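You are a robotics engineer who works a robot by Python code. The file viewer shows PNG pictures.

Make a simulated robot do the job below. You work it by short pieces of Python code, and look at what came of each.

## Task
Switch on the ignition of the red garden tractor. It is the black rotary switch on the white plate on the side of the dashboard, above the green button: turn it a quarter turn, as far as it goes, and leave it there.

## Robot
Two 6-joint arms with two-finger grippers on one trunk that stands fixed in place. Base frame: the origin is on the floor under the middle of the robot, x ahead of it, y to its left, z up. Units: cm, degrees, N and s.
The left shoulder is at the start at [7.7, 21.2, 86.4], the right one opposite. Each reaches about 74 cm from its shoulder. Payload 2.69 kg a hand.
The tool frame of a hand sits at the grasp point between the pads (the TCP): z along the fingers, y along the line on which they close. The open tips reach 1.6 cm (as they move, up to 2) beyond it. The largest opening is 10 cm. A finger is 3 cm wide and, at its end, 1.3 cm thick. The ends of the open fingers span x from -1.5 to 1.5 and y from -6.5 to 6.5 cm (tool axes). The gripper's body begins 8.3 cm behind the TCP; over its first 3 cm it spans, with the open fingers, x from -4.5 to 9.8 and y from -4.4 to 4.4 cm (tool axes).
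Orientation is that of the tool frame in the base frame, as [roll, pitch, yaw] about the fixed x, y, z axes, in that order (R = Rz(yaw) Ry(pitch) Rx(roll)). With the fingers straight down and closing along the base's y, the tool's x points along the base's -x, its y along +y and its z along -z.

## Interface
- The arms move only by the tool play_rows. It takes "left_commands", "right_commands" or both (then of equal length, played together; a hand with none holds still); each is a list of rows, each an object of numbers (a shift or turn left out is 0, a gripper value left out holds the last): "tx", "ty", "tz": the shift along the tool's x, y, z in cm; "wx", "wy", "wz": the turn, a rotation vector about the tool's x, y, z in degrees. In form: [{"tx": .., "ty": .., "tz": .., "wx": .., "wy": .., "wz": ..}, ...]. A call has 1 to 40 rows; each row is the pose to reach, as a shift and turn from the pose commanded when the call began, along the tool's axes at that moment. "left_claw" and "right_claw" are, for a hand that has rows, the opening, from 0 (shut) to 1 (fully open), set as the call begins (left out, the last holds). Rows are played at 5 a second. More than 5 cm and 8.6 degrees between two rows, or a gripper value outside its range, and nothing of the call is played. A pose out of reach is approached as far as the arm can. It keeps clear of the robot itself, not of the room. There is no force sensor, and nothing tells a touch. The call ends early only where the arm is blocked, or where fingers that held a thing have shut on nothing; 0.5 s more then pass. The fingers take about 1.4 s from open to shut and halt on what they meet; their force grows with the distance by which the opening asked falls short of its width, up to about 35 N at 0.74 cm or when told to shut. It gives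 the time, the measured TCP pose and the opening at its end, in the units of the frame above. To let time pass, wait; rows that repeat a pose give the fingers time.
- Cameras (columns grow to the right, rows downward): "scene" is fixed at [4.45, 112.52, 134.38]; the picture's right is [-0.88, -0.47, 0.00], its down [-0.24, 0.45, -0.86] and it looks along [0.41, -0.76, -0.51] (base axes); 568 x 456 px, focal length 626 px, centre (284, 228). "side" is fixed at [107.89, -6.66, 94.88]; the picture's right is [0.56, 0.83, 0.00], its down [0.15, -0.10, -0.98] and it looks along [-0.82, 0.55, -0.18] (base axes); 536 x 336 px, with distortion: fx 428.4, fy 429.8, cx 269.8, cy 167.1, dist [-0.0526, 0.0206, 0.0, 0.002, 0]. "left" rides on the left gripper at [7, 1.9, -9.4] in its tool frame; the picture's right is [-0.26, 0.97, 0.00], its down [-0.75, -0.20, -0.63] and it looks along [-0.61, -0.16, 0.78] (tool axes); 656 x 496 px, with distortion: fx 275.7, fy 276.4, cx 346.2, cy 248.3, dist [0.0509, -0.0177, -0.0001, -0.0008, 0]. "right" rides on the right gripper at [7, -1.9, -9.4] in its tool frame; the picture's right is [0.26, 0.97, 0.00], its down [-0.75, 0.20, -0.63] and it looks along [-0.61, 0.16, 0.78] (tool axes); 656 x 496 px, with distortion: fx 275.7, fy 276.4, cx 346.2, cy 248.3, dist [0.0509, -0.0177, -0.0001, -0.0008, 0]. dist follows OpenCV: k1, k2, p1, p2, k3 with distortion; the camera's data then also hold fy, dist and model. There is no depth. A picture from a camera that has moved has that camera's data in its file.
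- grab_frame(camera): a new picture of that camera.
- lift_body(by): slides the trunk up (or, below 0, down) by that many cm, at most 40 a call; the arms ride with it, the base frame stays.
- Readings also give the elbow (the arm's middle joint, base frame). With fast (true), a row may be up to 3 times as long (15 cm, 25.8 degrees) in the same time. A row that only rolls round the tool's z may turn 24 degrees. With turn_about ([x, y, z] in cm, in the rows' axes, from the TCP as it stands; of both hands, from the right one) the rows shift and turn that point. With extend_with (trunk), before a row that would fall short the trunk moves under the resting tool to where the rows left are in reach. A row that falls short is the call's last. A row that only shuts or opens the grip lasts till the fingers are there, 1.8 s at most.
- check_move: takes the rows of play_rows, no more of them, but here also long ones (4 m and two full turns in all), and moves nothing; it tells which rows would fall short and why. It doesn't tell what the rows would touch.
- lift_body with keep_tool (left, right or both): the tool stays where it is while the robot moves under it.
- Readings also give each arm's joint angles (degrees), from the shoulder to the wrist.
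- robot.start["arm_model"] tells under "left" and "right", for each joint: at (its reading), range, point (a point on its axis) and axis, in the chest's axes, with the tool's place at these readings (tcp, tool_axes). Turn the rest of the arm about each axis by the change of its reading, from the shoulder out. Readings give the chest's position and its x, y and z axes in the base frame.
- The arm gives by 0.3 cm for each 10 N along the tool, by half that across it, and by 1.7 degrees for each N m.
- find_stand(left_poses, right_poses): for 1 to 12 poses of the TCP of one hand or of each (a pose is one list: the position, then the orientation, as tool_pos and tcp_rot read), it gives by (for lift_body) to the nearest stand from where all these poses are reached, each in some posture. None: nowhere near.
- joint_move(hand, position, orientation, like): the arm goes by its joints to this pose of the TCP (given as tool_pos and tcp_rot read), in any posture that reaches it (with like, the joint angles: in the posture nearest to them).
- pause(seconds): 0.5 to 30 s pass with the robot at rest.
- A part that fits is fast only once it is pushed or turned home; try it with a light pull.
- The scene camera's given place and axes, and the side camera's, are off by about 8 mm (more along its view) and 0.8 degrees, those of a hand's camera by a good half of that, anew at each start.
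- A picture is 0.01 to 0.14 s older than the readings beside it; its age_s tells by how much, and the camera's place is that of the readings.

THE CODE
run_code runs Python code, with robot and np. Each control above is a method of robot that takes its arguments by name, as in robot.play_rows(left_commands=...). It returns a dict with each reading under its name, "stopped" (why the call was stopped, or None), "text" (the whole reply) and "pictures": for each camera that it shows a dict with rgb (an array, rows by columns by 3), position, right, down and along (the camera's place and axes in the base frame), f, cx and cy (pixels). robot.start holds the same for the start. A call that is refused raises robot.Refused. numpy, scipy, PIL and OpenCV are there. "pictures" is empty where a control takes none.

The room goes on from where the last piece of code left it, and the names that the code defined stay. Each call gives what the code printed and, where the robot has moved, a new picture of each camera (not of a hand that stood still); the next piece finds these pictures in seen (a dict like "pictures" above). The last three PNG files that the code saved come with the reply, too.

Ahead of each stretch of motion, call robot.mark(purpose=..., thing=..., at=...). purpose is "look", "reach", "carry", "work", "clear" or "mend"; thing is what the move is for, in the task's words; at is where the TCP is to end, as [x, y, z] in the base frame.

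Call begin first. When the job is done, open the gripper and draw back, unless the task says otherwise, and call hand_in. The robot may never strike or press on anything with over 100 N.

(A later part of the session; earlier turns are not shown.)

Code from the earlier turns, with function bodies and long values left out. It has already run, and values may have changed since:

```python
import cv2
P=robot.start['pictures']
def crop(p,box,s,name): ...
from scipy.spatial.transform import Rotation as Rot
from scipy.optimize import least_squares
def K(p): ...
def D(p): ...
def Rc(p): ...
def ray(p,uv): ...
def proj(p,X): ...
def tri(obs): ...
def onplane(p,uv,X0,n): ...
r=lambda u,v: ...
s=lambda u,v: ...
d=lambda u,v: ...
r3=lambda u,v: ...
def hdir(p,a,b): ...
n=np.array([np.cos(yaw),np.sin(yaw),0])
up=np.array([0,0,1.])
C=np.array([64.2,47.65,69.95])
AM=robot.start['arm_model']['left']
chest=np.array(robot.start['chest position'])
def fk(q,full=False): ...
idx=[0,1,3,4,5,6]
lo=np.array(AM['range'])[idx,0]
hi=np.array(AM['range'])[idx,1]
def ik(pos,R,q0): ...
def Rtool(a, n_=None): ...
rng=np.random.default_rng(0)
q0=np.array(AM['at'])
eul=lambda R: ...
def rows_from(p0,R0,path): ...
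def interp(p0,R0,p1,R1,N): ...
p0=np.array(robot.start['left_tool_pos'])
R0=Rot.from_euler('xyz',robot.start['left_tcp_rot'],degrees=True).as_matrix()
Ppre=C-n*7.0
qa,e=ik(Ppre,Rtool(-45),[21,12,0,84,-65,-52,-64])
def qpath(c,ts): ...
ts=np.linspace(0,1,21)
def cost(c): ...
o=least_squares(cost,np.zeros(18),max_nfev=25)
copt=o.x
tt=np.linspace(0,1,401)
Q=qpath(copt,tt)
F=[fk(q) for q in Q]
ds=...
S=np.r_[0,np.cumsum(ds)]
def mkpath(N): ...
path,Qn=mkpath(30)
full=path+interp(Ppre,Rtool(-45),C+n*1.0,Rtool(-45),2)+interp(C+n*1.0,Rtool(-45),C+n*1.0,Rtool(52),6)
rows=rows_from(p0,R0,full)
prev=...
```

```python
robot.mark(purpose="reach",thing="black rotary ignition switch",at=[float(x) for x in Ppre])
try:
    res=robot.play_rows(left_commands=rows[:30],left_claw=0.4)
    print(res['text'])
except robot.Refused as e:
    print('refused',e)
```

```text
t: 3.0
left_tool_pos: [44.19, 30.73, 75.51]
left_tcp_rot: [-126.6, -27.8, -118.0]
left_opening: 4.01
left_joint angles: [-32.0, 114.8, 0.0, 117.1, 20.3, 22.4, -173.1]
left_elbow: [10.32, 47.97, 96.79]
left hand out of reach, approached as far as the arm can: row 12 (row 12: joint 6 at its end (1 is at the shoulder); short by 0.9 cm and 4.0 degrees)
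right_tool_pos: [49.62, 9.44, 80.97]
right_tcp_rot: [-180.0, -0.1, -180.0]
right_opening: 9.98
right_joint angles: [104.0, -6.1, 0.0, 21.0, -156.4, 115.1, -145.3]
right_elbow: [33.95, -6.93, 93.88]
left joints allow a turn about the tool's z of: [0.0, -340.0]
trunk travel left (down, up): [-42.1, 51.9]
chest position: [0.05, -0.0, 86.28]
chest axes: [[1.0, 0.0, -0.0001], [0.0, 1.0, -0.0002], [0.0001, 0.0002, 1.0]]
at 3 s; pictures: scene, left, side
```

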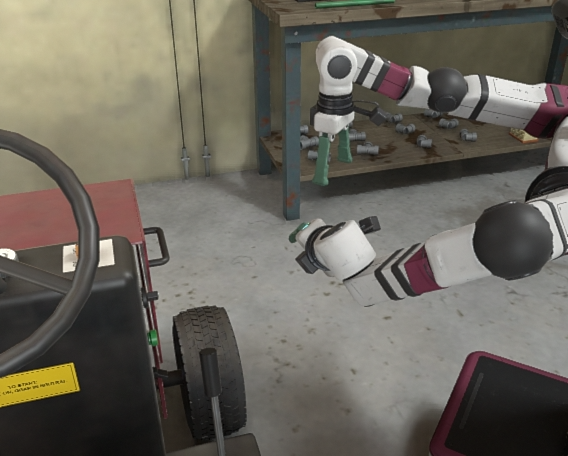

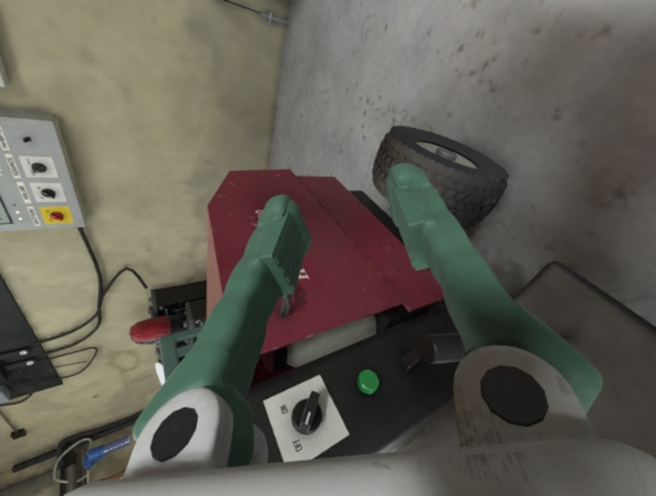

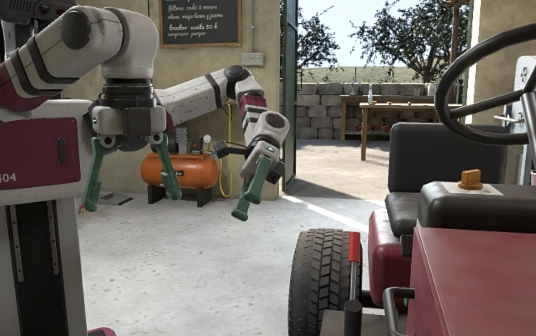

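```python
L1=seen['left']
crop(L1,(250,350,400,470),7,'l.png')
q1=np.array(res['left_joint angles']);print(fk(q1)[0])
for back in (7,9,11):
  for like in ([24,16,0,78,-64,-50,-60],[22,28,0,100,139,62,100]):
    qb,e=ik(C-n*back,Rtool(-45),like);print(back,qb.round(0),e)
    for t in np.linspace(0,1,11):
        p,R,pts=fk(q1+(qb-q1)*t,True)
        a=np.array(res['left_tool_pos']);b=C-n*back;u=(b-a)/np.linalg.norm(b-a)
        print('  ',round(t,1),p.round(1),'z',R[:,2].round(2),'x',R[:,0].round(2),'to knob',round((C-p)@n,1),'off',np.linalg.norm(np.cross(p-a,u)).round(1))
print(proj(L1,C))
```

```text
[44.173 30.759 75.626]
7 [ 24.  16.   0.  78. -64. -50. -60.] 4.844602767505057e-13
   0.0 [44.2 30.8 75.6] z [ 0.58 -0.62 -0.53] x [-0.41 -0.78  0.47] to knob 26.1 off 0.1
   0.1 [46.7 35.3 77.2] z [ 0.74 -0.5  -0.45] x [-0.27 -0.83  0.49] to knob 21.1 off 3.6
   0.2 [48.7 39.9 78.4] z [ 0.87 -0.36 -0.34] x [-0.12 -0.82  0.56] to knob 16.4 off 6.9
   0.3 [50.2 44.2 79.1] z [ 0.96 -0.2  -0.22] x [ 0.   -0.74  0.68] to knob 12.3 off 9.8
   0.4 [51.4 48.  79. ] z [ 0.99 -0.03 -0.11] x [ 0.07 -0.59  0.8 ] to knob 8.8 off 12.0
   0.5 [52.4 50.8 78.1] z [ 0.99  0.14 -0.02] x [ 0.08 -0.4   0.92] to knob 6.1 off 13.1
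   0.6 [53.5 52.4 76.5] z [0.95 0.3  0.03] x [ 0.02 -0.18  0.98] to knob 4.2 off 13.0
   0.7 [54.7 52.5 74.4] z [0.89 0.44 0.06] x [-0.08  0.04  1.  ] to knob 3.3 off 11.6
   0.8 [56.1 50.8 72.4] z [0.83 0.56 0.05] x [-0.22  0.24  0.95] to knob 3.4 off 8.9
   0.9 [57.7 47.5 70.8] z [0.76 0.65 0.03] x [-0.36  0.39  0.85] to knob 4.6 off 4.9
   1.0 [59.3 42.7 70. ] z [ 0.71  0.71 -0.  ] x [-0.5   0.5   0.71] to knob 7.0 off 0.0
7 [ 23.  29.   0. 101. 140.  63. 100.] 3.44444619581936e-14
   0.0 [44.2 30.8 75.6] z [ 0.58 -0.62 -0.53] x [-0.41 -0.78  0.47] to knob 26.1 off 0.1
   0.1 [46.  32.6 80.4] z [ 0.69 -0.67 -0.27] x [-0.03 -0.41  0.91] to knob 23.5 off 5.5
   0.2 [47.2 35.5 84.9] z [ 0.76 -0.65  0.01] x [0.21 0.27 0.94] to knob 20.7 off 10.6
   0.3 [47.7 39.2 88.4] z [ 0.79 -0.54  0.3 ] x [0.37 0.8  0.47] to knob 17.7 off 15.2
   0.4 [47.8 43.4 90.3] z [ 0.77 -0.35  0.54] x [ 0.53  0.82 -0.21] to knob 14.6 off 18.9
   0.5 [47.9 47.6 90.3] z [ 0.71 -0.1   0.7 ] x [ 0.69  0.32 -0.66] to knob 11.5 off 21.0
   0.6 [48.5 51.1 88.3] z [0.65 0.17 0.74] x [ 0.74 -0.39 -0.55] to knob 8.7 off 21.4
   0.7 [49.9 53.  84.5] z [0.6  0.43 0.67] x [ 0.57 -0.82  0.02] to knob 6.3 off 19.5
   0.8 [52.4 52.5 79.6] z [0.59 0.63 0.5 ] x [ 0.19 -0.72  0.67] to knob 4.9 off 15.2
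   0.9 [55.6 49.1 74.4] z [0.63 0.73 0.26] x [-0.23 -0.15  0.96] to knob 5.0 off 8.6
   1.0 [59.3 42.7 69.9] z [ 0.71  0.71 -0.  ] x [-0.5   0.5   0.71] to knob 7.0 off 0.0
9 [ 22.  13.   0.  82. -65. -51. -63.] 6.143705123310256e-14
   0.0 [44.2 30.8 75.6] z [ 0.58 -0.62 -0.53] x [-0.41 -0.78  0.47] to knob 26.1 off 0.1
   0.1 [46.5 35.1 77. ] z [ 0.74 -0.51 -0.45] x [-0.27 -0.83  0.49] to knob 21.4 off 3.4
   0.2 [48.4 39.4 78. ] z [ 0.86 -0.37 -0.34] x [-0.12 -0.81  0.57] to knob 17.0 off 6.6
   0.3 [49.9 43.4 78.5] z [ 0.95 -0.21 -0.22] x [-0.01 -0.74  0.68] to knob 13.1 off 9.3
   0.4 [51.  46.9 78.3] z [ 0.99 -0.05 -0.11] x [ 0.06 -0.59  0.8 ] to knob 9.8 off 11.3
   0.5 [52.  49.5 77.4] z [ 0.99  0.12 -0.02] x [ 0.07 -0.4   0.91] to knob 7.3 off 12.4
   0.6 [53.  50.9 75.9] z [0.96 0.28 0.03] x [ 0.02 -0.19  0.98] to knob 5.6 off 12.3
   0.7 [54.1 50.8 74. ] z [0.9  0.43 0.06] x [-0.08  0.03  1.  ] to knob 4.9 off 10.9
   0.8 [55.3 49.2 72.1] z [0.84 0.55 0.06] x [-0.22  0.23  0.95] to knob 5.2 off 8.3
   0.9 [56.6 46.  70.7] z [0.77 0.64 0.03] x [-0.36  0.39  0.85] to knob 6.5 off 4.6
   1.0 [57.8 41.3 69.9] z [ 0.71  0.71 -0.  ] x [-0.5   0.5   0.71] to knob 9.0 off 0.0
9 [ 21.  27.   0. 106. 139.  66.  98.] 3.265741721566967e-11
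   0.0 [44.2 30.8 75.6] z [ 0.58 -0.62 -0.53] x [-0.41 -0.78  0.47] to knob 26.1 off 0.1
   0.1 [45.8 32.3 80.3] z [ 0.68 -0.68 -0.27] x [-0.04 -0.4   0.91] to knob 23.9 off 5.2
   0.2 [46.7 34.9 84.6] z [ 0.75 -0.66  0.02] x [0.22 0.28 0.94] to knob 21.4 off 10.2
   0.3 [47.1 38.3 88.1] z [ 0.77 -0.55  0.31] x [0.38 0.8  0.47] to knob 18.7 off 14.7
   0.4 [47.1 42.3 90. ] z [ 0.75 -0.36  0.55] x [ 0.55  0.81 -0.21] to knob 15.8 off 18.3
   0.5 [47.2 46.4 90. ] z [ 0.7  -0.11  0.71] x [ 0.7   0.3  -0.64] to knob 12.9 off 20.5
   0.6 [47.7 49.8 88. ] z [0.64 0.17 0.75] x [ 0.74 -0.4  -0.54] to knob 10.2 off 20.8
   0.7 [49.  51.6 84.3] z [0.59 0.43 0.68] x [ 0.56 -0.83  0.03] to knob 7.9 off 19.1
   0.8 [51.3 51.1 79.4] z [0.59 0.63 0.51] x [ 0.18 -0.71  0.67] to knob 6.7 off 14.9
   0.9 [54.4 47.7 74.3] z [0.63 0.73 0.27] x [-0.23 -0.15  0.96] to knob 6.9 off 8.4
   1.0 [57.8 41.3 69.9] z [ 0.71  0.71 -0.  ] x [-0.5   0.5   0.71] to knob 9.0 off 0.0
11 [ 20.  11.   0.  87. -66. -52. -65.] 1.6135132099072844e-10
   0.0 [44.2 30.8 75.6] z [ 0.58 -0.62 -0.53] x [-0.41 -0.78  0.47] to knob 26.1 off 0.1
   0.1 [46.3 34.9 76.8] z [ 0.73 -0.51 -0.45] x [-0.27 -0.83  0.49] to knob 21.7 off 3.3
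   0.2 [48.1 38.9 77.6] z [ 0.86 -0.38 -0.34] x [-0.13 -0.81  0.57] to knob 17.6 off 6.3
   0.3 [49.5 42.7 77.9] z [ 0.95 -0.23 -0.23] x [-0.01 -0.74  0.68] to knob 13.9 off 8.9
   0.4 [50.6 45.9 77.7] z [ 0.99 -0.06 -0.12] x [ 0.06 -0.6   0.8 ] to knob 10.8 off 10.8
   0.5 [51.6 48.2 76.7] z [ 0.99  0.11 -0.02] x [ 0.07 -0.41  0.91] to knob 8.5 off 11.8
   0.6 [52.5 49.4 75.3] z [0.96 0.27 0.04] x [ 0.02 -0.19  0.98] to knob 7.0 off 11.6
   0.7 [53.5 49.2 73.6] z [0.91 0.41 0.06] x [-0.08  0.02  1.  ] to knob 6.5 off 10.3
   0.8 [54.5 47.6 71.9] z [0.84 0.54 0.06] x [-0.21  0.22  0.95] to knob 6.9 off 7.9
   0.9 [55.5 44.4 70.5] z [0.77 0.63 0.04] x [-0.36  0.38  0.85] to knob 8.4 off 4.4
   1.0 [56.4 39.9 70. ] z [ 0.71  0.71 -0.  ] x [-0.5   0.5   0.71] to knob 11.0 off 0.0
11 [ 19.  24.   0. 110. 138.  67.  95.] 5.973625268083202e-14
   0.0 [44.2 30.8 75.6] z [ 0.58 -0.62 -0.53] x [-0.41 -0.78  0.47] to knob 26.1 off 0.1
   0.1 [45.5 32.  80.1] z [ 0.68 -0.69 -0.27] x [-0.04 -0.4   0.92] to knob 24.2 off 5.0
   0.2 [46.3 34.3 84.4] z [ 0.74 -0.67  0.03] x [0.22 0.28 0.94] to knob 22.1 off 9.8
   0.3 [46.6 37.5 87.8] z [ 0.76 -0.56  0.32] x [0.39 0.79 0.46] to knob 19.6 off 14.1
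   0.4 [46.5 41.4 89.7] z [ 0.74 -0.37  0.56] x [ 0.56  0.8  -0.21] to knob 16.9 off 17.6
   0.5 [46.5 45.3 89.7] z [ 0.68 -0.12  0.72] x [ 0.72  0.29 -0.63] to knob 14.2 off 19.8
   0.6 [46.9 48.5 87.7] z [0.62 0.16 0.76] x [ 0.75 -0.4  -0.52] to knob 11.6 off 20.3
   0.7 [48.1 50.2 84. ] z [0.58 0.43 0.69] x [ 0.56 -0.83  0.04] to knob 9.5 off 18.6
   0.8 [50.3 49.6 79.2] z [0.58 0.63 0.51] x [ 0.18 -0.71  0.68] to knob 8.4 off 14.6
   0.9 [53.2 46.2 74.1] z [0.62 0.73 0.27] x [-0.24 -0.15  0.96] to knob 8.7 off 8.3
   1.0 [56.4 39.9 70. ] z [ 0.71  0.71 -0.  ] x [-0.5   0.5   0.71] to knob 11.0 off 0.0
[[308.303 401.524]]
at 3 s; pictures: l.png
```

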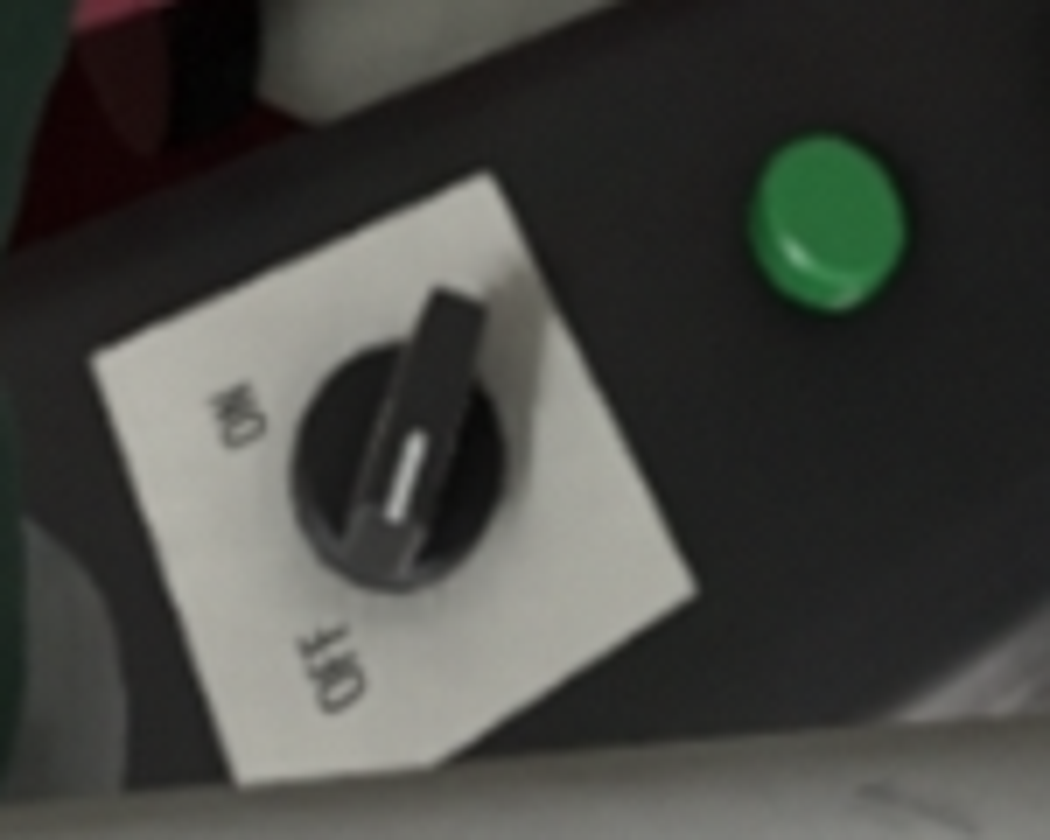

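```python
Ppre=C-n*10
qb,e=ik(Ppre,Rtool(-45),[24,16,0,78,-64,-50,-60])
robot.mark(purpose="reach",thing="black rotary ignition switch",at=[float(x) for x in Ppre])
try:
    res=robot.joint_move(hand='left',position=[float(x) for x in Ppre],orientation=[float(x) for x in eul(Rtool(-45))],like=[float(x) for x in qb])
    print(res['text'])
except robot.Refused as e:
    print('refused',e)
```

```text
refused it found no way there; nothing moved
at 3 s; pictures: scene, side
```

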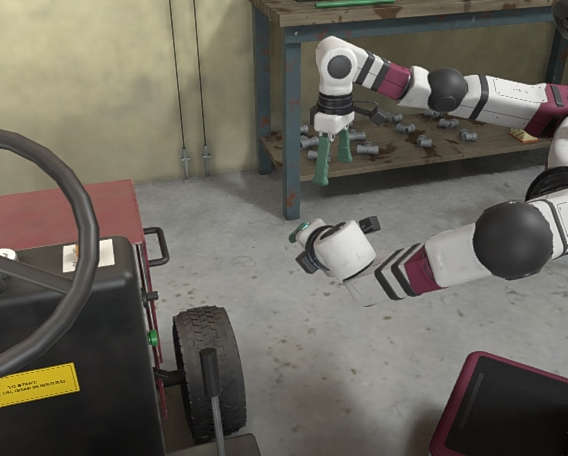

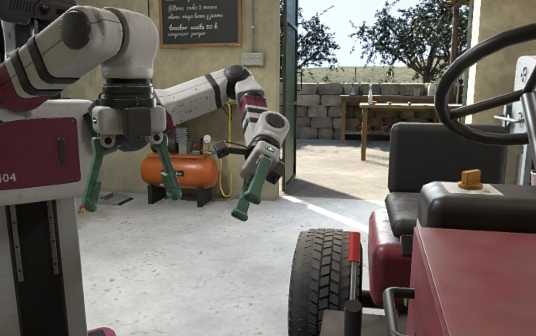

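```python
def jac(q):
    p,R=fk(q);J=np.zeros((6,6))
    for j,i in enumerate(idx):
        dq=np.array(q,float);dq[i]+=.01;p2,R2=fk(dq)
        J[:,j]=np.r_[(p2-p),20*Rot.from_matrix(R2@R.T).as_rotvec()]/np.radians(.01)
    return J
def sv(q):
    J=jac(q);return np.sign(np.linalg.det(J))*np.linalg.svd(J)[1][-1]
print('planned',np.array([sv(q) for q in np.vstack([q0,Qn])]).round(1))
print('from here',np.array([sv(q1+(qb-q1)*t) for t in np.linspace(0,1,11)]).round(1))
for like in ([34,24,0,55,-67,-41,-46],[33,33,0,79,142,53,107]): print(like,sv(np.array(like,float)))
chest0=chest.copy()
for dz in (0,-5,-10,-15,-20,-25,-30):
    chest=chest0+[0,0,dz]
    for back in (9,-1):
        sols=[]
        for k in range(30):
            qq=np.zeros(7);qq[idx]=rng.uniform(lo,hi)
            q,e=ik(C-n*back,Rtool(-45),qq)
            if e<.01 and not any(np.abs(q-s_).max()<1 for s_ in sols): sols.append(q)
        for q in sols: print(dz,back,q.round(0),round(sv(q),1))
chest=chest0.copy()
```

```text
planned [ 2.3  2.   1.5  1.1  0.6  0.1 -0.4 -0.9 -1.5 -2.1 -2.8 -3.5 -4.2 -5.
 -5.5 -5.3 -4.7 -4.1 -3.4 -2.7 -1.9 -1.2 -0.4  0.3  1.1  1.9  2.7  3.5
  4.3  5.   5.8]
from here [1.8 1.  0.4 0.2 0.6 1.5 2.5 3.5 4.3 5.2 6. ]
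[34, 24, 0, 55, -67, -41, -46] 4.535201197015133
[33, 33, 0, 79, 142, 53, 107] -7.160853254337728
0 9 [ 22.  13.   0.  82. -65. -51. -63.] 6.0
0 9 [ 21.  27.   0. 106. 139.  66.  98.] -8.1
0 -1 [ 34.  34.   0.  77. 141.  51. 107.] -6.9
0 -1 [ 36.  24.   0.  52. -68. -40. -44.] 4.4
-5 9 [ 25.  32.   0. 110. 146.  73.  93.] -8.4
-5 9 [ 26.  15.   0.  90. -56. -57. -75.] 6.6
-5 -1 [ 36.  38.   0.  82. 149.  56. 101.] -7.9
-5 -1 [ 38.  25.   0.  61. -56. -45. -59.] 5.1
-10 9 [ 30.  37.   0. 113. 152.  80.  89.] -8.3
-10 9 [ 31.  17.   0.  95. -50. -64. -84.] 7.3
-10 -1 [ 41.  27.   0.  67. -47. -50. -70.] 5.8
-10 -1 [ 40.  42.   0.  85. 156.  61.  95.] -8.7
-15 9 [ 37.  41.   0. 114. 158.  86.  86.] -8.1
-15 9 [ 38.  19.   0.  98. -44. -70. -92.] 8.0
-15 -1 [ 45.  45.   0.  86. 161.  65.  90.] -9.1
-15 -1 [ 46.  29.   0.  70. -40. -54. -79.] 6.5
-20 9 [ 45.  22.   0.  99. -40. -76. -97.] 8.5
-20 9 [ 44.  45.   0. 113. 163.  91.  83.] -7.9
-20 -1 [ 52.  31.   0.  72. -35. -59. -85.] 7.1
-25 9 [  52.   25.    0.   98.  -36.  -81. -102.] 8.9
-25 -1 [ 58.  33.   0.  71. -31. -62. -91.] 7.4
-30 9 [  61.   27.    0.   95.  -33.  -85. -105.] 9.1
-30 -1 [ 66.  35.   0.  67. -28. -64. -96.] 7.5
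at 3 s; pictures: none, as the robot has not moved
```

```python
Ppre=C-n*7
qb,e=ik(Ppre,Rtool(-45),[24,16,0,78,-64,-50,-60])
def qpath2(c,ts):
    c=c.reshape(3,6);Q=q1+np.outer(ts,qb-q1)
    for k in range(3): Q[:,idx]+=np.outer(np.sin((k+1)*np.pi*ts),c[k])
    return Q
def jac(q):
    R=np.eye(3);t=np.zeros(3);ax=[];pt=[]
    for i in idx:
        a=np.array(AM['axis'][i]);a=a/np.linalg.norm(a);p=np.array(AM['point'][i])
        ax.append(R@a);pt.append(R@p+t)
        Ri=cv2.Rodrigues(a*np.radians(q[i]-AM['at'][i]))[0]
        t=R@(p-Ri@p)+t;R=R@Ri
    pos=R@np.array(AM['tcp'])+t;ax=np.array(ax);pt=np.array(pt)
    return np.vstack([np.cross(ax,pos-pt).T,20*ax.T])
ts=np.linspace(0,1,17)
def cost2(c):
    Q=qpath2(c,ts);F=[fk(q) for q in Q];rs=[]
    for i in range(len(ts)-1):
        rs+=list((F[i+1][0]-F[i][0])/1.5)+list(np.degrees(Rot.from_matrix(F[i][1].T@F[i+1][1]).as_rotvec())/5)+list((Q[i+1]-Q[i])[idx]/14)
    for (p,R),q,t in list(zip(F,Q,ts))[1:]:
        rs+=[2*max(0,7-(C-p)@n),2*max(0,69.9-p[2]),max(0,q[3]-132)/3,3*max(0,min(2.6,1.8+6*t)-sv(q)),max(0,min(-160,-173+80*t)-q[6])/2,max(0,q[1]-135)/3]
    return np.array(rs)
o=least_squares(cost2,np.zeros(18),max_nfev=40);c2=o.x
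for q in qpath2(c2,ts):
    p,R,pts=fk(q,True);print(q.round(0),p.round(1),'z',R[:,2].round(2),'elb',pts[3].round(0),'wr',pts[5].round(0),round((C-p)@n,1),round(sv(q),1))
tt=np.linspace(0,1,401);Q=qpath2(c2,tt);F=[fk(q) for q in Q]
ds=[max(np.linalg.norm(F[i+1][0]-F[i][0])/4.0,np.degrees(Rot.from_matrix(F[i][1].T@F[i+1][1]).magnitude())/7.0,np.abs(Q[i+1]-Q[i]).max()/9) for i in range(400)]
S=np.r_[0,np.cumsum(ds)];N=int(np.ceil(S[-1]));print(N)
Qn2=qpath2(c2,np.interp(np.arange(1,N+1)/N*S[-1],S,tt));path2=[fk(q) for q in Qn2]
def pose(res): return np.array(res['left_tool_pos']),Rot.from_euler('xyz',res['left_tcp_rot'],degrees=True).as_matrix()
p1,R1=pose(res)
print('row12',path[11][0],np.degrees(Rot.from_matrix(R1.T@path[11][1]).as_rotvec()),'total',np.degrees(Rot.from_matrix(R1.T@Rtool(-45)).magnitude()))
full=path2+interp(Ppre,Rtool(-45),C+n*1.0,Rtool(-45),2)+interp(C+n*1.0,Rtool(-45),C+n*1.0,Rtool(52),6)
rows2=rows_from(p1,R1,full)
print(robot.check_move(left_commands=rows2)['text'])
```

```text
[ -32.  115.    0.  117.   20.   22. -173.] [44.2 30.8 75.6] z [ 0.58 -0.62 -0.53] elb [10. 48. 97.] wr [32. 44. 86.] 26.1 1.8
[ -26.   98.    0.  124.   21.    6. -169.] [45.1 32.5 75.8] z [ 0.76 -0.53 -0.39] elb [ 7. 50. 90.] wr [30. 43. 84.] 24.2 0.8
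[ -21.   82.    0.  129.   20.   -8. -164.] [45.7 33.2 75.7] z [ 0.86 -0.42 -0.28] elb [ 5. 50. 82.] wr [28. 42. 81.] 23.3 1.6
[ -16.   68.    0.  132.   19.  -19. -160.] [46.3 33.5 75.6] z [ 0.92 -0.33 -0.19] elb [ 4. 48. 76.] wr [27. 40. 80.] 22.7 3.3
[ -12.   57.    0.  132.   15.  -26. -156.] [47.1 33.8 75.5] z [ 0.96 -0.25 -0.13] elb [ 5. 45. 71.] wr [27. 39. 78.] 21.8 4.8
[  -8.   49.    0.  131.   10.  -29. -152.] [48.2 34.7 75.3] z [ 0.98 -0.17 -0.07] elb [ 6. 43. 67.] wr [28. 38. 77.] 20.4 5.8
[  -5.   42.    0.  127.    4.  -30. -148.] [49.4 35.9 75. ] z [ 1.   -0.08 -0.02] elb [ 7. 40. 65.] wr [29. 38. 75.] 18.8 6.5
[  -3.   37.    0.  122.   -4.  -29. -142.] [50.5 37.2 74.5] z [1.   0.   0.02] elb [ 8. 39. 63.] wr [30. 37. 74.] 17.1 6.3
[  -1.   33.    0.  118.  -12.  -27. -135.] [51.5 38.2 73.9] z [1.   0.08 0.05] elb [ 9. 37. 62.] wr [31. 37. 73.] 15.7 5.1
[   1.   30.    0.  113.  -21.  -27. -127.] [52.4 38.9 73.4] z [0.99 0.15 0.07] elb [11. 36. 61.] wr [32. 36. 72.] 14.5 4.2
[   4.   27.    0.  109.  -29.  -28. -118.] [53.3 39.4 72.9] z [0.97 0.23 0.07] elb [12. 34. 61.] wr [33. 35. 71.] 13.5 3.8
[   7.   24.    0.  105.  -36.  -31. -107.] [54.3 39.9 72.6] z [0.95 0.32 0.07] elb [13. 33. 61.] wr [35. 33. 71.] 12.5 3.8
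[ 10.  21.   0. 101. -43. -35. -97.] [55.2 40.4 72.2] z [0.91 0.41 0.06] elb [15. 31. 60.] wr [36. 32. 71.] 11.5 4.1
[ 13.  19.   0.  97. -49. -39. -87.] [56.2 40.9 71.7] z [0.87 0.49 0.04] elb [17. 30. 61.] wr [38. 31. 71.] 10.4 4.5
[ 17.  18.   0.  91. -54. -43. -77.] [57.2 41.5 71.1] z [0.82 0.57 0.02] elb [19. 29. 61.] wr [40. 30. 71.] 9.3 5.0
[ 21.  17.   0.  85. -59. -47. -69.] [58.2 42.2 70.5] z [0.76 0.65 0.01] elb [20. 29. 62.] wr [43. 29. 70.] 8.1 5.4
[ 24.  16.   0.  78. -64. -50. -60.] [59.3 42.7 70. ] z [ 0.71  0.71 -0.  ] elb [22. 28. 62.] wr [45. 28. 70.] 7.0 5.8
23
row12 [44.747 31.056 75.355] [ 2.601  0.081 -2.634] total 148.9429195255486
every row is in reach
at 3 s; pictures: scene, side
```

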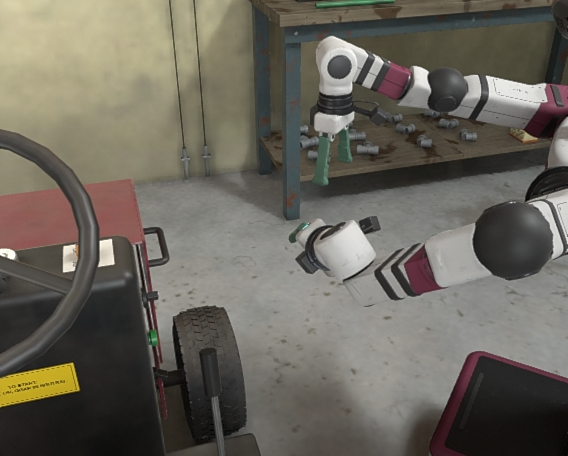

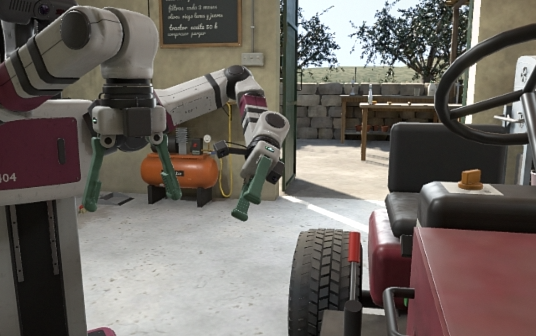

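```python
for wz in (0,-3,-6,-12,6,12):
    print(wz,robot.check_move(left_commands=[{'wz':wz}])['text'])
for j2,j4 in ((115,117),(100,124),(100,105),(85,125),(70,125)):
    print('j2,j4',j2,j4,' cols j5',list(range(-10,70,10)))
    for j6 in (30,20,10,5,0,-5,-10,-20,-30):
        print('  ',j6,np.array([sv(np.array([-25,j2,0,j4,j5,j6,-160.])) for j5 in range(-10,70,10)]).round(1))
```

```text
0 every row is in reach
-3 every row is in reach
-6 every row is in reach
-12 every row is in reach
6 left hand would fall short: row 1 (row 1: joint 6 at its end (1 is at the shoulder); short by 0.1 cm and 3.0 degrees; another posture of the arm reaches the last pose; with extend_with the robot looks for a place from which the rows are in reach)
12 left hand would fall short: row 1 (row 1: joint 6 at its end (1 is at the shoulder); short by 0.1 cm and 9.0 degrees; another posture of the arm reaches the last pose; with extend_with the robot looks for a place from which the rows are in reach)
j2,j4 115 117  cols j5 [-10, 0, 10, 20, 30, 40, 50, 60]
   30 [2.2 2.2 2.2 2.1 2.1 2.  1.9 1.7]
   20 [1.8 1.8 1.7 1.7 1.6 1.6 1.5 1.4]
   10 [1.2 1.2 1.1 1.  1.  0.9 0.9 0.8]
   5 [0.9 0.8 0.8 0.7 0.6 0.5 0.4 0.4]
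   0 [ 0.5  0.4  0.4  0.3  0.2  0.1  0.  -0.1]
   -5 [ 0.1  0.  -0.  -0.1 -0.2 -0.3 -0.4 -0.5]
   -10 [-0.3 -0.4 -0.5 -0.5 -0.6 -0.7 -0.8 -0.9]
   -20 [-1.2 -1.2 -1.3 -1.3 -1.4 -1.5 -1.6 -1.6]
   -30 [-1.9 -2.  -2.  -2.  -2.1 -2.1 -2.1 -2. ]
j2,j4 100 124  cols j5 [-10, 0, 10, 20, 30, 40, 50, 60]
   30 [0.9 1.  1.  1.  1.  0.8 0.6 0.2]
   20 [0.7 0.9 0.9 1.  1.  0.9 0.7 0.4]
   10 [0.5 0.7 0.8 0.9 0.9 0.9 0.9 0.7]
   5 [0.4 0.6 0.7 0.8 0.9 0.9 0.9 0.8]
   0 [0.3 0.4 0.6 0.7 0.8 0.9 1.  0.9]
   -5 [0.1 0.3 0.5 0.6 0.7 0.9 1.  1. ]
   -10 [-0.   0.2  0.3  0.5  0.6  0.8  0.9  1.1]
   -20 [-0.3 -0.1  0.   0.2  0.4  0.6  0.8  1.1]
   -30 [-0.6 -0.4 -0.3 -0.1  0.1  0.4  0.6  1. ]
j2,j4 100 105  cols j5 [-10, 0, 10, 20, 30, 40, 50, 60]
   30 [ 0.5  0.6  0.7  0.7  0.6  0.4  0.2 -0.2]
   20 [0.4 0.6 0.7 0.7 0.7 0.6 0.4 0. ]
   10 [0.4 0.5 0.7 0.7 0.8 0.7 0.6 0.4]
   5 [0.3 0.5 0.6 0.7 0.8 0.8 0.8 0.6]
   0 [0.3 0.5 0.6 0.7 0.8 0.9 0.9 0.8]
   -5 [0.2 0.4 0.5 0.7 0.8 0.9 1.  1. ]
   -10 [0.2 0.3 0.5 0.6 0.8 1.  1.1 1.2]
   -20 [0.  0.2 0.3 0.5 0.7 0.9 1.2 1.4]
   -30 [-0.1 -0.   0.2  0.4  0.6  0.8  1.1  1.4]
j2,j4 85 125  cols j5 [-10, 0, 10, 20, 30, 40, 50, 60]
   30 [-0.6 -0.3 -0.1 -0.  -0.1 -0.2 -0.6 -1. ]
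   20 [-0.4 -0.1  0.1  0.3  0.4  0.3  0.  -0.4]
   10 [-0.2  0.2  0.5  0.7  0.9  0.9  0.7  0.4]
   5 [-0.1  0.3  0.6  0.9  1.1  1.2  1.1  0.8]
   0 [0.1 0.4 0.8 1.2 1.4 1.6 1.5 1.3]
   -5 [0.2 0.6 1.  1.4 1.7 1.9 2.  1.8]
   -10 [0.3 0.7 1.1 1.6 2.  2.3 2.4 2.3]
   -20 [0.5 0.9 1.4 1.9 2.4 2.8 3.2 3.2]
   -30 [0.7 1.1 1.5 2.  2.5 3.  3.5 4. ]
j2,j4 70 125  cols j5 [-10, 0, 10, 20, 30, 40, 50, 60]
   30 [-2.1 -1.7 -1.4 -1.2 -1.2 -1.2 -1.5 -1.8]
   20 [-1.7 -1.2 -0.8 -0.5 -0.3 -0.3 -0.5 -0.8]
   10 [-1.  -0.5  0.   0.5  0.7  0.7  0.5  0.2]
   5 [-0.6 -0.   0.5  1.   1.3  1.3  1.1  0.7]
   0 [-0.2  0.4  1.   1.6  1.9  1.9  1.7  1.3]
   -5 [0.2 0.9 1.6 2.2 2.5 2.5 2.3 1.8]
   -10 [0.7 1.4 2.1 2.8 3.2 3.2 2.9 2.4]
   -20 [1.5 2.2 3.  3.8 4.5 4.5 4.  3.5]
   -30 [2.2 2.8 3.6 4.4 5.3 5.8 5.1 4.5]
at 3 s; pictures: scene, side
```

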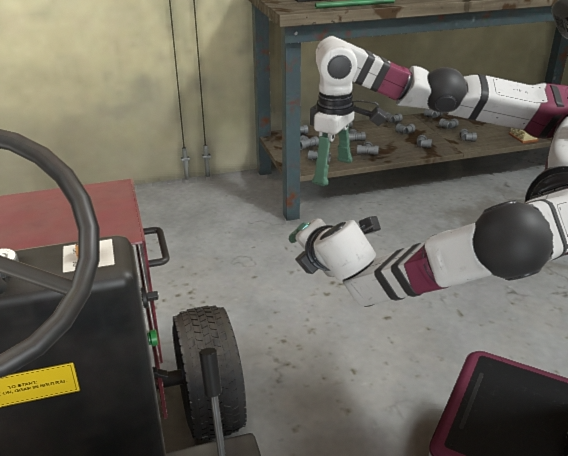

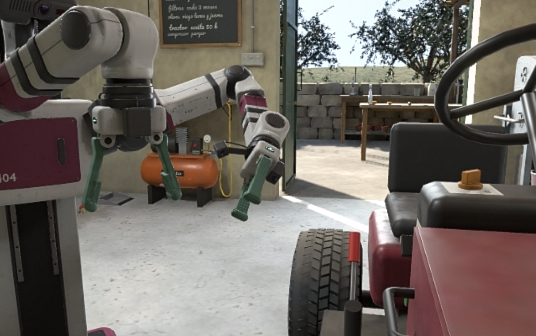

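```python
def track(q,pa,Ra,rows,sub=6):
    q=np.array(q,float);out=[];prev=(pa,Ra)
    for rw in rows:
        p=pa+Ra@np.array([rw['tx'],rw['ty'],rw['tz']]);R=Ra@Rot.from_rotvec(np.radians([rw['wx'],rw['wy'],rw['wz']])).as_matrix()
        for pp,RR in interp(*prev,p,R,sub):
            for it in range(4):
                pc,Rc_=fk(q);e=np.r_[pp-pc,20*Rot.from_matrix(RR@Rc_.T).as_rotvec()];J=jac(q)
                dq=np.degrees(J.T@np.linalg.solve(J@J.T+.05*np.eye(6),e));dq*=min(1,2/np.abs(dq).max());q[idx]+=dq
        prev=(p,R);out.append(q.copy())
    return np.array(out)
print(np.c_[track(q1,p1,R1,rows2[:N]).round(0),Qn2.round(0)])
for k in range(8):
    T=track(q1,p1+rng.normal(0,.15,3),R1@Rot.from_rotvec(np.radians(rng.normal(0,.5,3))).as_matrix(),rows2[:N])
    print(T[-1].round(0),T[:,6].min().round(0),np.abs(np.diff(np.vstack([q1,T]),axis=0)).max().round(0))
T=track(q1,*path[11],rows2[:N]);print('if from row 12',T[-1].round(0),T[:,6].min().round(0),fk(T[-1])[0])
print(robot.check_move(left_commands=rows_from(p1,R1,[path[11]]))['text'])
fine=[fk(q) for q in qpath2(c2,np.linspace(0,.3,41)[1:])]
print(robot.check_move(left_commands=rows_from(p1,R1,fine))['text'])
```

```text
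[[ -30.  109.    0.  119.   20.   17. -172.  -30.  109.    0.  119.   20.
    17. -172.]
 [ -28.  103.    0.  122.   21.   11. -170.  -28.  103.    0.  122.   21.
    11. -170.]
 [ -26.   97.    0.  124.   21.    6. -168.  -26.   97.    0.  124.   21.
     6. -168.]
 [ -24.   91.    0.  126.   21.    0. -167.  -24.   91.    0.  126.   21.
     0. -167.]
 [ -22.   85.    0.  128.   21.   -5. -165.  -22.   85.    0.  128.   21.
    -5. -165.]
 [ -19.   79.    0.  130.   20.  -11. -163.  -19.   79.    0.  130.   20.
   -11. -163.]
 [ -17.   73.    0.  131.   19.  -16. -162.  -17.   73.    0.  131.   19.
   -16. -162.]
 [ -15.   66.    0.  132.   18.  -21. -160.  -15.   66.    0.  132.   18.
   -21. -160.]
 [ -12.   60.    0.  132.   16.  -25. -157.  -12.   60.    0.  132.   16.
   -25. -157.]
 [ -10.   54.    0.  132.   14.  -28. -155.  -10.   54.    0.  132.   14.
   -28. -155.]
 [  -8.   47.    0.  130.    9.  -30. -152.   -8.   47.    0.  130.    9.
   -30. -152.]
 [  -5.   42.    0.  127.    3.  -30. -148.   -5.   42.    0.  127.    3.
   -30. -148.]
 [  -3.   37.    0.  122.   -5.  -29. -142.   -3.   37.    0.  122.   -5.
   -29. -142.]
 [  -1.   33.    0.  117.  -13.  -27. -135.   -1.   33.    0.  117.  -13.
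   -27. -135.]
 [   2.   30.    0.  113.  -22.  -27. -126.    2.   30.    0.  113.  -22.
   -27. -126.]
 [   4.   27.    0.  109.  -29.  -28. -117.    4.   27.    0.  109.  -29.
   -28. -117.]
 [   6.   24.    0.  106.  -35.  -31. -109.    6.   24.    0.  106.  -35.
   -31. -109.]
 [   9.   22.    0.  103.  -40.  -33. -101.    9.   22.    0.  103.  -40.
   -33. -101.]
 [  11.   20.    0.  100.  -45.  -36.  -93.   11.   20.    0.  100.  -45.
   -36.  -93.]
 [  14.   19.    0.   96.  -50.  -40.  -85.   14.   19.    0.   96.  -50.
   -40.  -85.]
 [  17.   18.    0.   91.  -54.  -43.  -77.   17.   18.    0.   91.  -54.
   -43.  -77.]
 [  21.   17.    0.   85.  -59.  -47.  -69.   21.   17.    0.   85.  -59.
   -47.  -69.]
 [  24.   16.    0.   78.  -64.  -50.  -60.   24.   16.    0.   78.  -64.
   -50.  -60.]]
[ 25.  16.   0.  77. -64. -49. -59.] -183.0 11.0
[ 24.  16.   0.  77. -64. -51. -60.] -176.0 9.0
[ 24.  15.   0.  79. -63. -50. -61.] -170.0 9.0
[ 24.  16.   0.  78. -64. -50. -61.] -169.0 9.0
[ 25.  16.   0.  78. -64. -50. -60.] -170.0 9.0
[ 25.  16.   0.  78. -63. -50. -61.] -170.0 9.0
[ 24.  16.   0.  77. -64. -50. -60.] -173.0 9.0
[ 25.  16.   0.  77. -66. -50. -58.] -175.0 9.0
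if from row 12 [ 26.  16.   0.  75. -63. -52. -58.] -186.0 [59.316 43.407 69.332]
left hand would fall short: row 1 (row 1: joint 6 at its end (1 is at the shoulder); short by 0.6 cm and 3.0 degrees; another posture of the arm reaches the last pose; with extend_with the robot looks for a place from which the rows are in reach)
every row is in reach
at 3 s; pictures: scene, side
```

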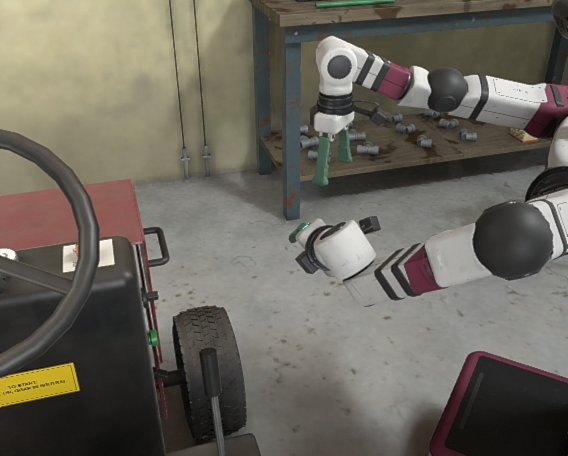

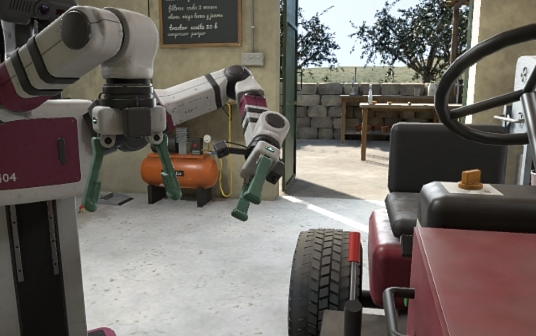

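```python
Q=qpath2(c2,tt);u=S/S[-1]
Q[:,6]+=14*np.minimum(1,u/.18)*np.clip((1-u)/.5,0,1)
F=[fk(q) for q in Q]
ds=[max(np.linalg.norm(F[i+1][0]-F[i][0])/4.0,np.degrees(Rot.from_matrix(F[i][1].T@F[i+1][1]).magnitude())/7.5,np.abs(Q[i+1]-Q[i]).max()/8) for i in range(400)]
S3=np.r_[0,np.cumsum(ds)];N=int(np.ceil(S3[-1]))
Qn3=np.array([[np.interp(s_,S3,Q[:,j]) for j in range(7)] for s_ in np.arange(1,N+1)/N*S3[-1]])
rows3=rows_from(p1,R1,[fk(q) for q in Qn3])
chk=robot.check_move(left_commands=rows3)['text'];print(N,Qn3[:,6].round(0),chk)
if chk.startswith('every'):
    robot.mark(purpose="reach",thing="black rotary ignition switch",at=[float(x) for x in Ppre])
    try:
        res=robot.play_rows(left_commands=rows3);print(res['text'])
    except robot.Refused as e: print('refused',e)
```

```text
23 [-169. -165. -162. -158. -154. -151. -149. -147. -145. -143. -140. -137.
 -132. -128. -122. -115. -107.  -99.  -91.  -83.  -76.  -68.  -60.] every row is in reach
t: 8.1
left_tool_pos: [58.98, 42.65, 70.09]
left_tcp_rot: [89.5, -45.3, 135.3]
left_opening: 4.01
left_joint angles: [24.2, 15.9, 0.0, 78.1, -64.1, -50.0, -60.2]
left_elbow: [22.07, 28.12, 62.58]
right_tool_pos: [49.62, 9.44, 80.96]
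right_tcp_rot: [-180.0, -0.1, -180.0]
right_opening: 9.98
right_joint angles: [104.0, -6.1, 0.0, 21.0, -156.4, 115.1, -145.3]
right_elbow: [33.95, -6.93, 93.88]
left joints allow a turn about the tool's z of: [110.0, -230.0]
trunk travel left (down, up): [-42.1, 51.9]
chest position: [0.05, -0.0, 86.28]
chest axes: [[1.0, -0.0001, -0.0001], [0.0001, 1.0, -0.0002], [0.0001, 0.0002, 1.0]]
at 8 s; pictures: scene, left, side
```

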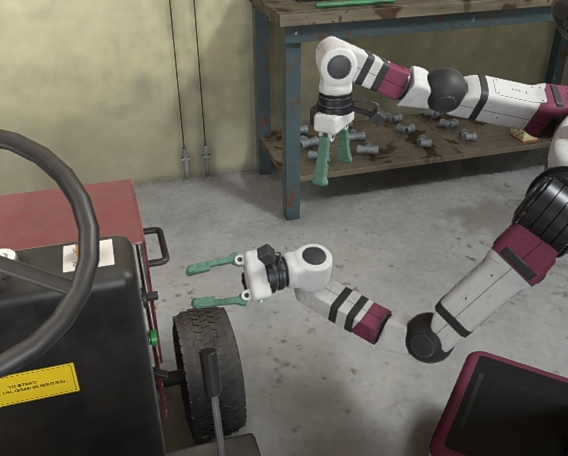

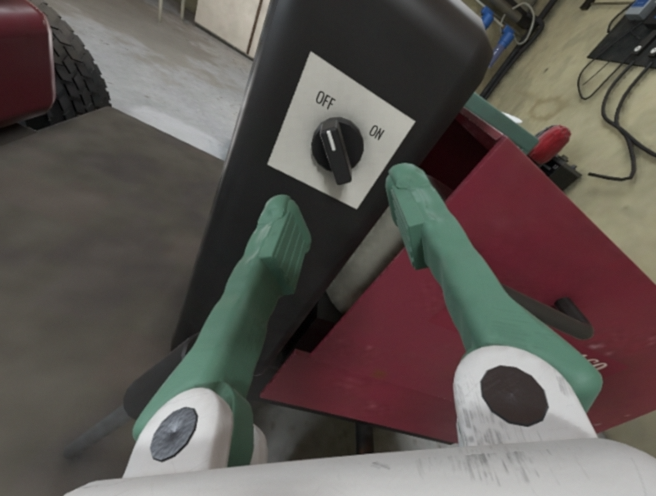

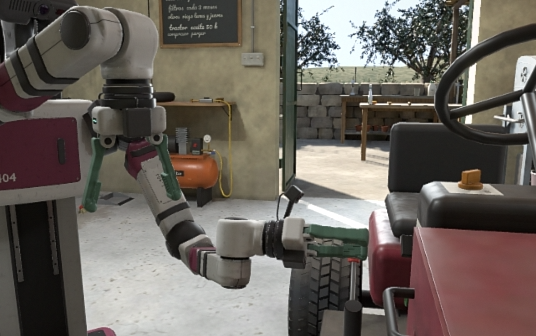

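```python
L2=seen['left'];S2=seen['scene'];D2=seen['side'];res2=res
crop(L2,(255,40,435,220),6,'l.png')
crop(S2,(130,240,270,350),8,'s.png')
crop(D2,(300,200,440,290),8,'d.png')
```

```text
at 8 s; pictures: l.png, s.png, d.png
```

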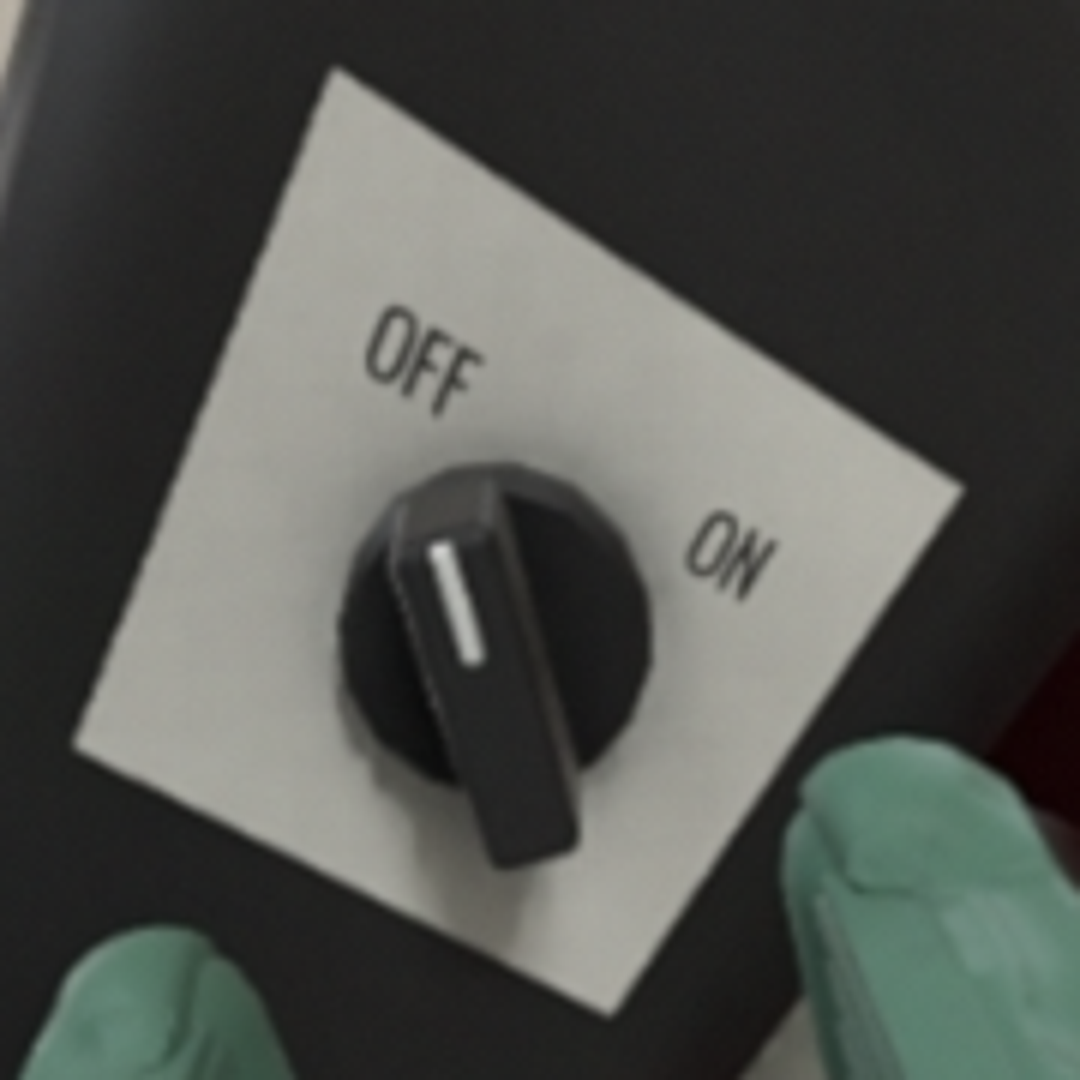

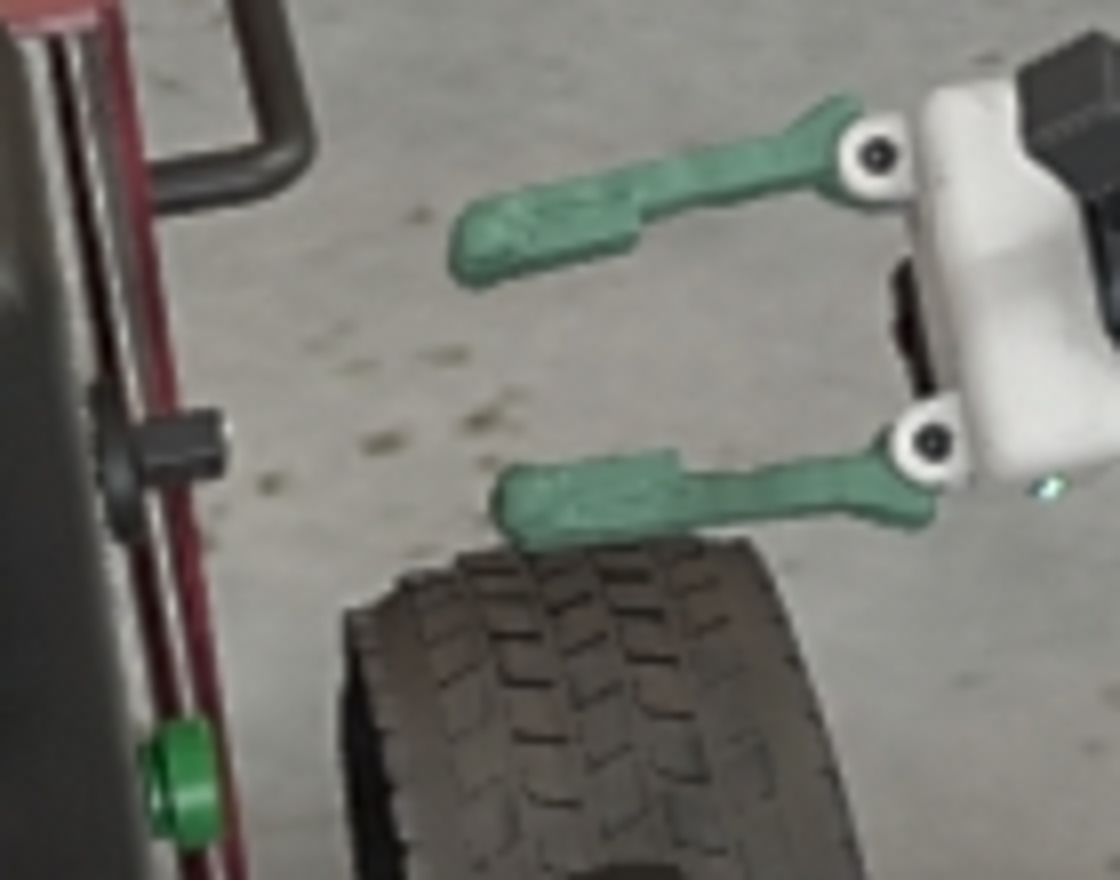

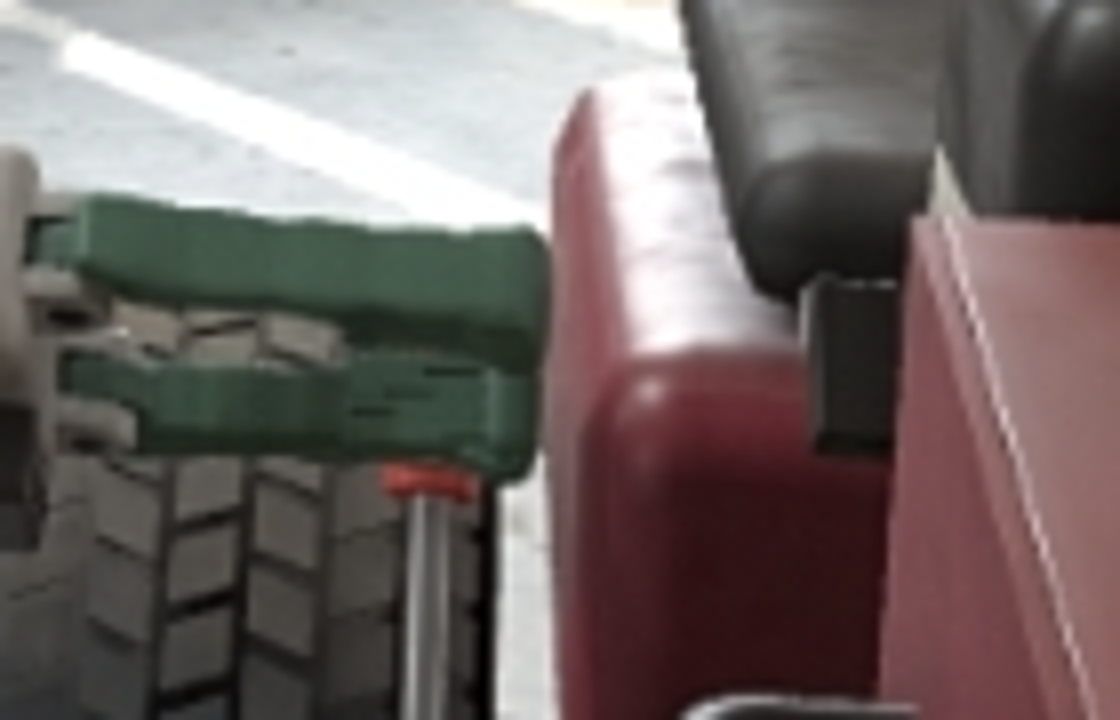

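```python
l1=lambda u,v:(250+u/7-.5,350+v/7-.5)
l2=lambda u,v:(255+u/6-.5,40+v/6-.5)
s2=lambda u,v:(130+u/8-.5,240+v/8-.5)
d2=lambda u,v:(300+u/8-.5,200+v/8-.5)
p2,R2=pose(res2)
def adj(p,e):
    q=dict(p);R=Rc(p);q['position']=np.array(p['position'])+R.T@e[:3]
    Rn=Rot.from_rotvec(np.radians(e[3:])).as_matrix()@R;q['right'],q['down'],q['along']=Rn;return q
def model(x):
    O=x[:3];y=np.radians(x[3]);nn=np.array([np.cos(y),np.sin(y),0]);hh=np.array([np.sin(y),-np.cos(y),0])
    w,H,Lb,a,m0,m1=x[4:10];b=np.cos(np.radians(a))*up+np.sin(np.radians(a))*hh
    T=O-nn*H+hh*x[10]+up*x[11]
    return dict(TL=O+w*(up-hh),TR=O+w*(up+hh),BL=O+w*(-up-hh),BR=O+w*(hh-up),tip=T+b*Lb,tail=T-b*Lb,m0=T+b*m0,m1=T+b*m1,T=T,fing=p2+R2[:,2]*1.9)
obs=[('L',L2,'TL',l2(335,64)),('L',L2,'TR',l2(966,488)),('L',L2,'BL',l2(72,745)),('L',L2,'BR',l2(611,1018)),('L',L2,'tail',l2(539,858)),('L',L2,'m0',l2(475,663)),('L',L2,'m1',l2(438,543)),('L',L2,'tip',l2(440,533)),
('L',L1,'TR',l1(90,358)),('L',L1,'BR',l1(488,170)),('L',L1,'BL',l1(699,592)),('L',L1,'tail',l1(461,294)),('L',L1,'m0',l1(418,433)),('L',L1,'m1',l1(393,518)),
('R',P['right'],'BR',r(270,620)),('R',P['right'],'BL',r(643,521)),('R',P['right'],'TR',r(497,938)),('R',P['right'],'m0',r(608,668)),('R',P['right'],'m1',r(690,692)),('R',P['right'],'tail',r(463,624)),
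('S',S2,'tip',s2(229,430)),('S',S2,'fing',s2(470,378)),('D',D2,'TL',d2(940,143)),('D',D2,'tip',d2(803,292)),('D',D2,'tail',d2(816,437)),('D',D2,'fing',d2(540,355))]
ci={'L':0,'R':1,'S':2,'D':3}
def fb(x):
    M=model(x);E=x[12:].reshape(4,6);rs=[]
    for c,p,k,uv in obs: rs+=list((proj(adj(p,E[ci[c]]),M[k])[0]-uv)/(0.5 if c in 'LR' and k!='tip' else 1.0))
    for i in range(4): rs+=list(E[i,:3]/(.3 if i<2 else .6))+list(E[i,3:]/(.3 if i<2 else .55))
    rs+=[(x[3]-45.1)/.5,x[10]/.1,x[11]/.3]
    return np.array(rs)
x0=np.r_[C+n*2.8,45,3.8,2.8,1.7,-45,.4,1.6,0,0,np.zeros(24)]
o=least_squares(fb,x0);xb=o.x;print(xb[:12],'\n',xb[12:].reshape(4,6),np.sqrt(np.mean(o.fun**2)))
print('sd',np.sqrt(np.diag(np.linalg.inv(o.jac.T@o.jac)))[:12])
M=model(xb);print('face',M['T'],'in tool',R2.T@(M['T']-p2),'plate in tool',R2.T@(xb[:3]-p2))
```

```text
[ 65.61   50.34   70.063  45.121   3.808   2.71    1.744 -45.787   0.481
   1.677  -0.033   0.042] 
 [[ 0.105  0.561  0.177 -0.01   0.19  -0.204]
 [ 0.361 -0.12  -0.339 -0.158 -0.431  0.003]
 [-0.101  0.182 -0.122  0.294  0.125  0.03 ]
 [-0.223 -0.1    0.065 -0.133  0.302  0.111]] 0.4995533503964863
sd [0.137 0.095 0.098 0.395 0.027 0.097 0.032 0.588 0.036 0.037 0.033 0.042]
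face [63.675 48.443 70.105] in tool [ 0.529 -0.579  7.415] plate in tool [ 0.47  -0.602 10.125]
at 8 s; pictures: none, as the robot has not moved
```

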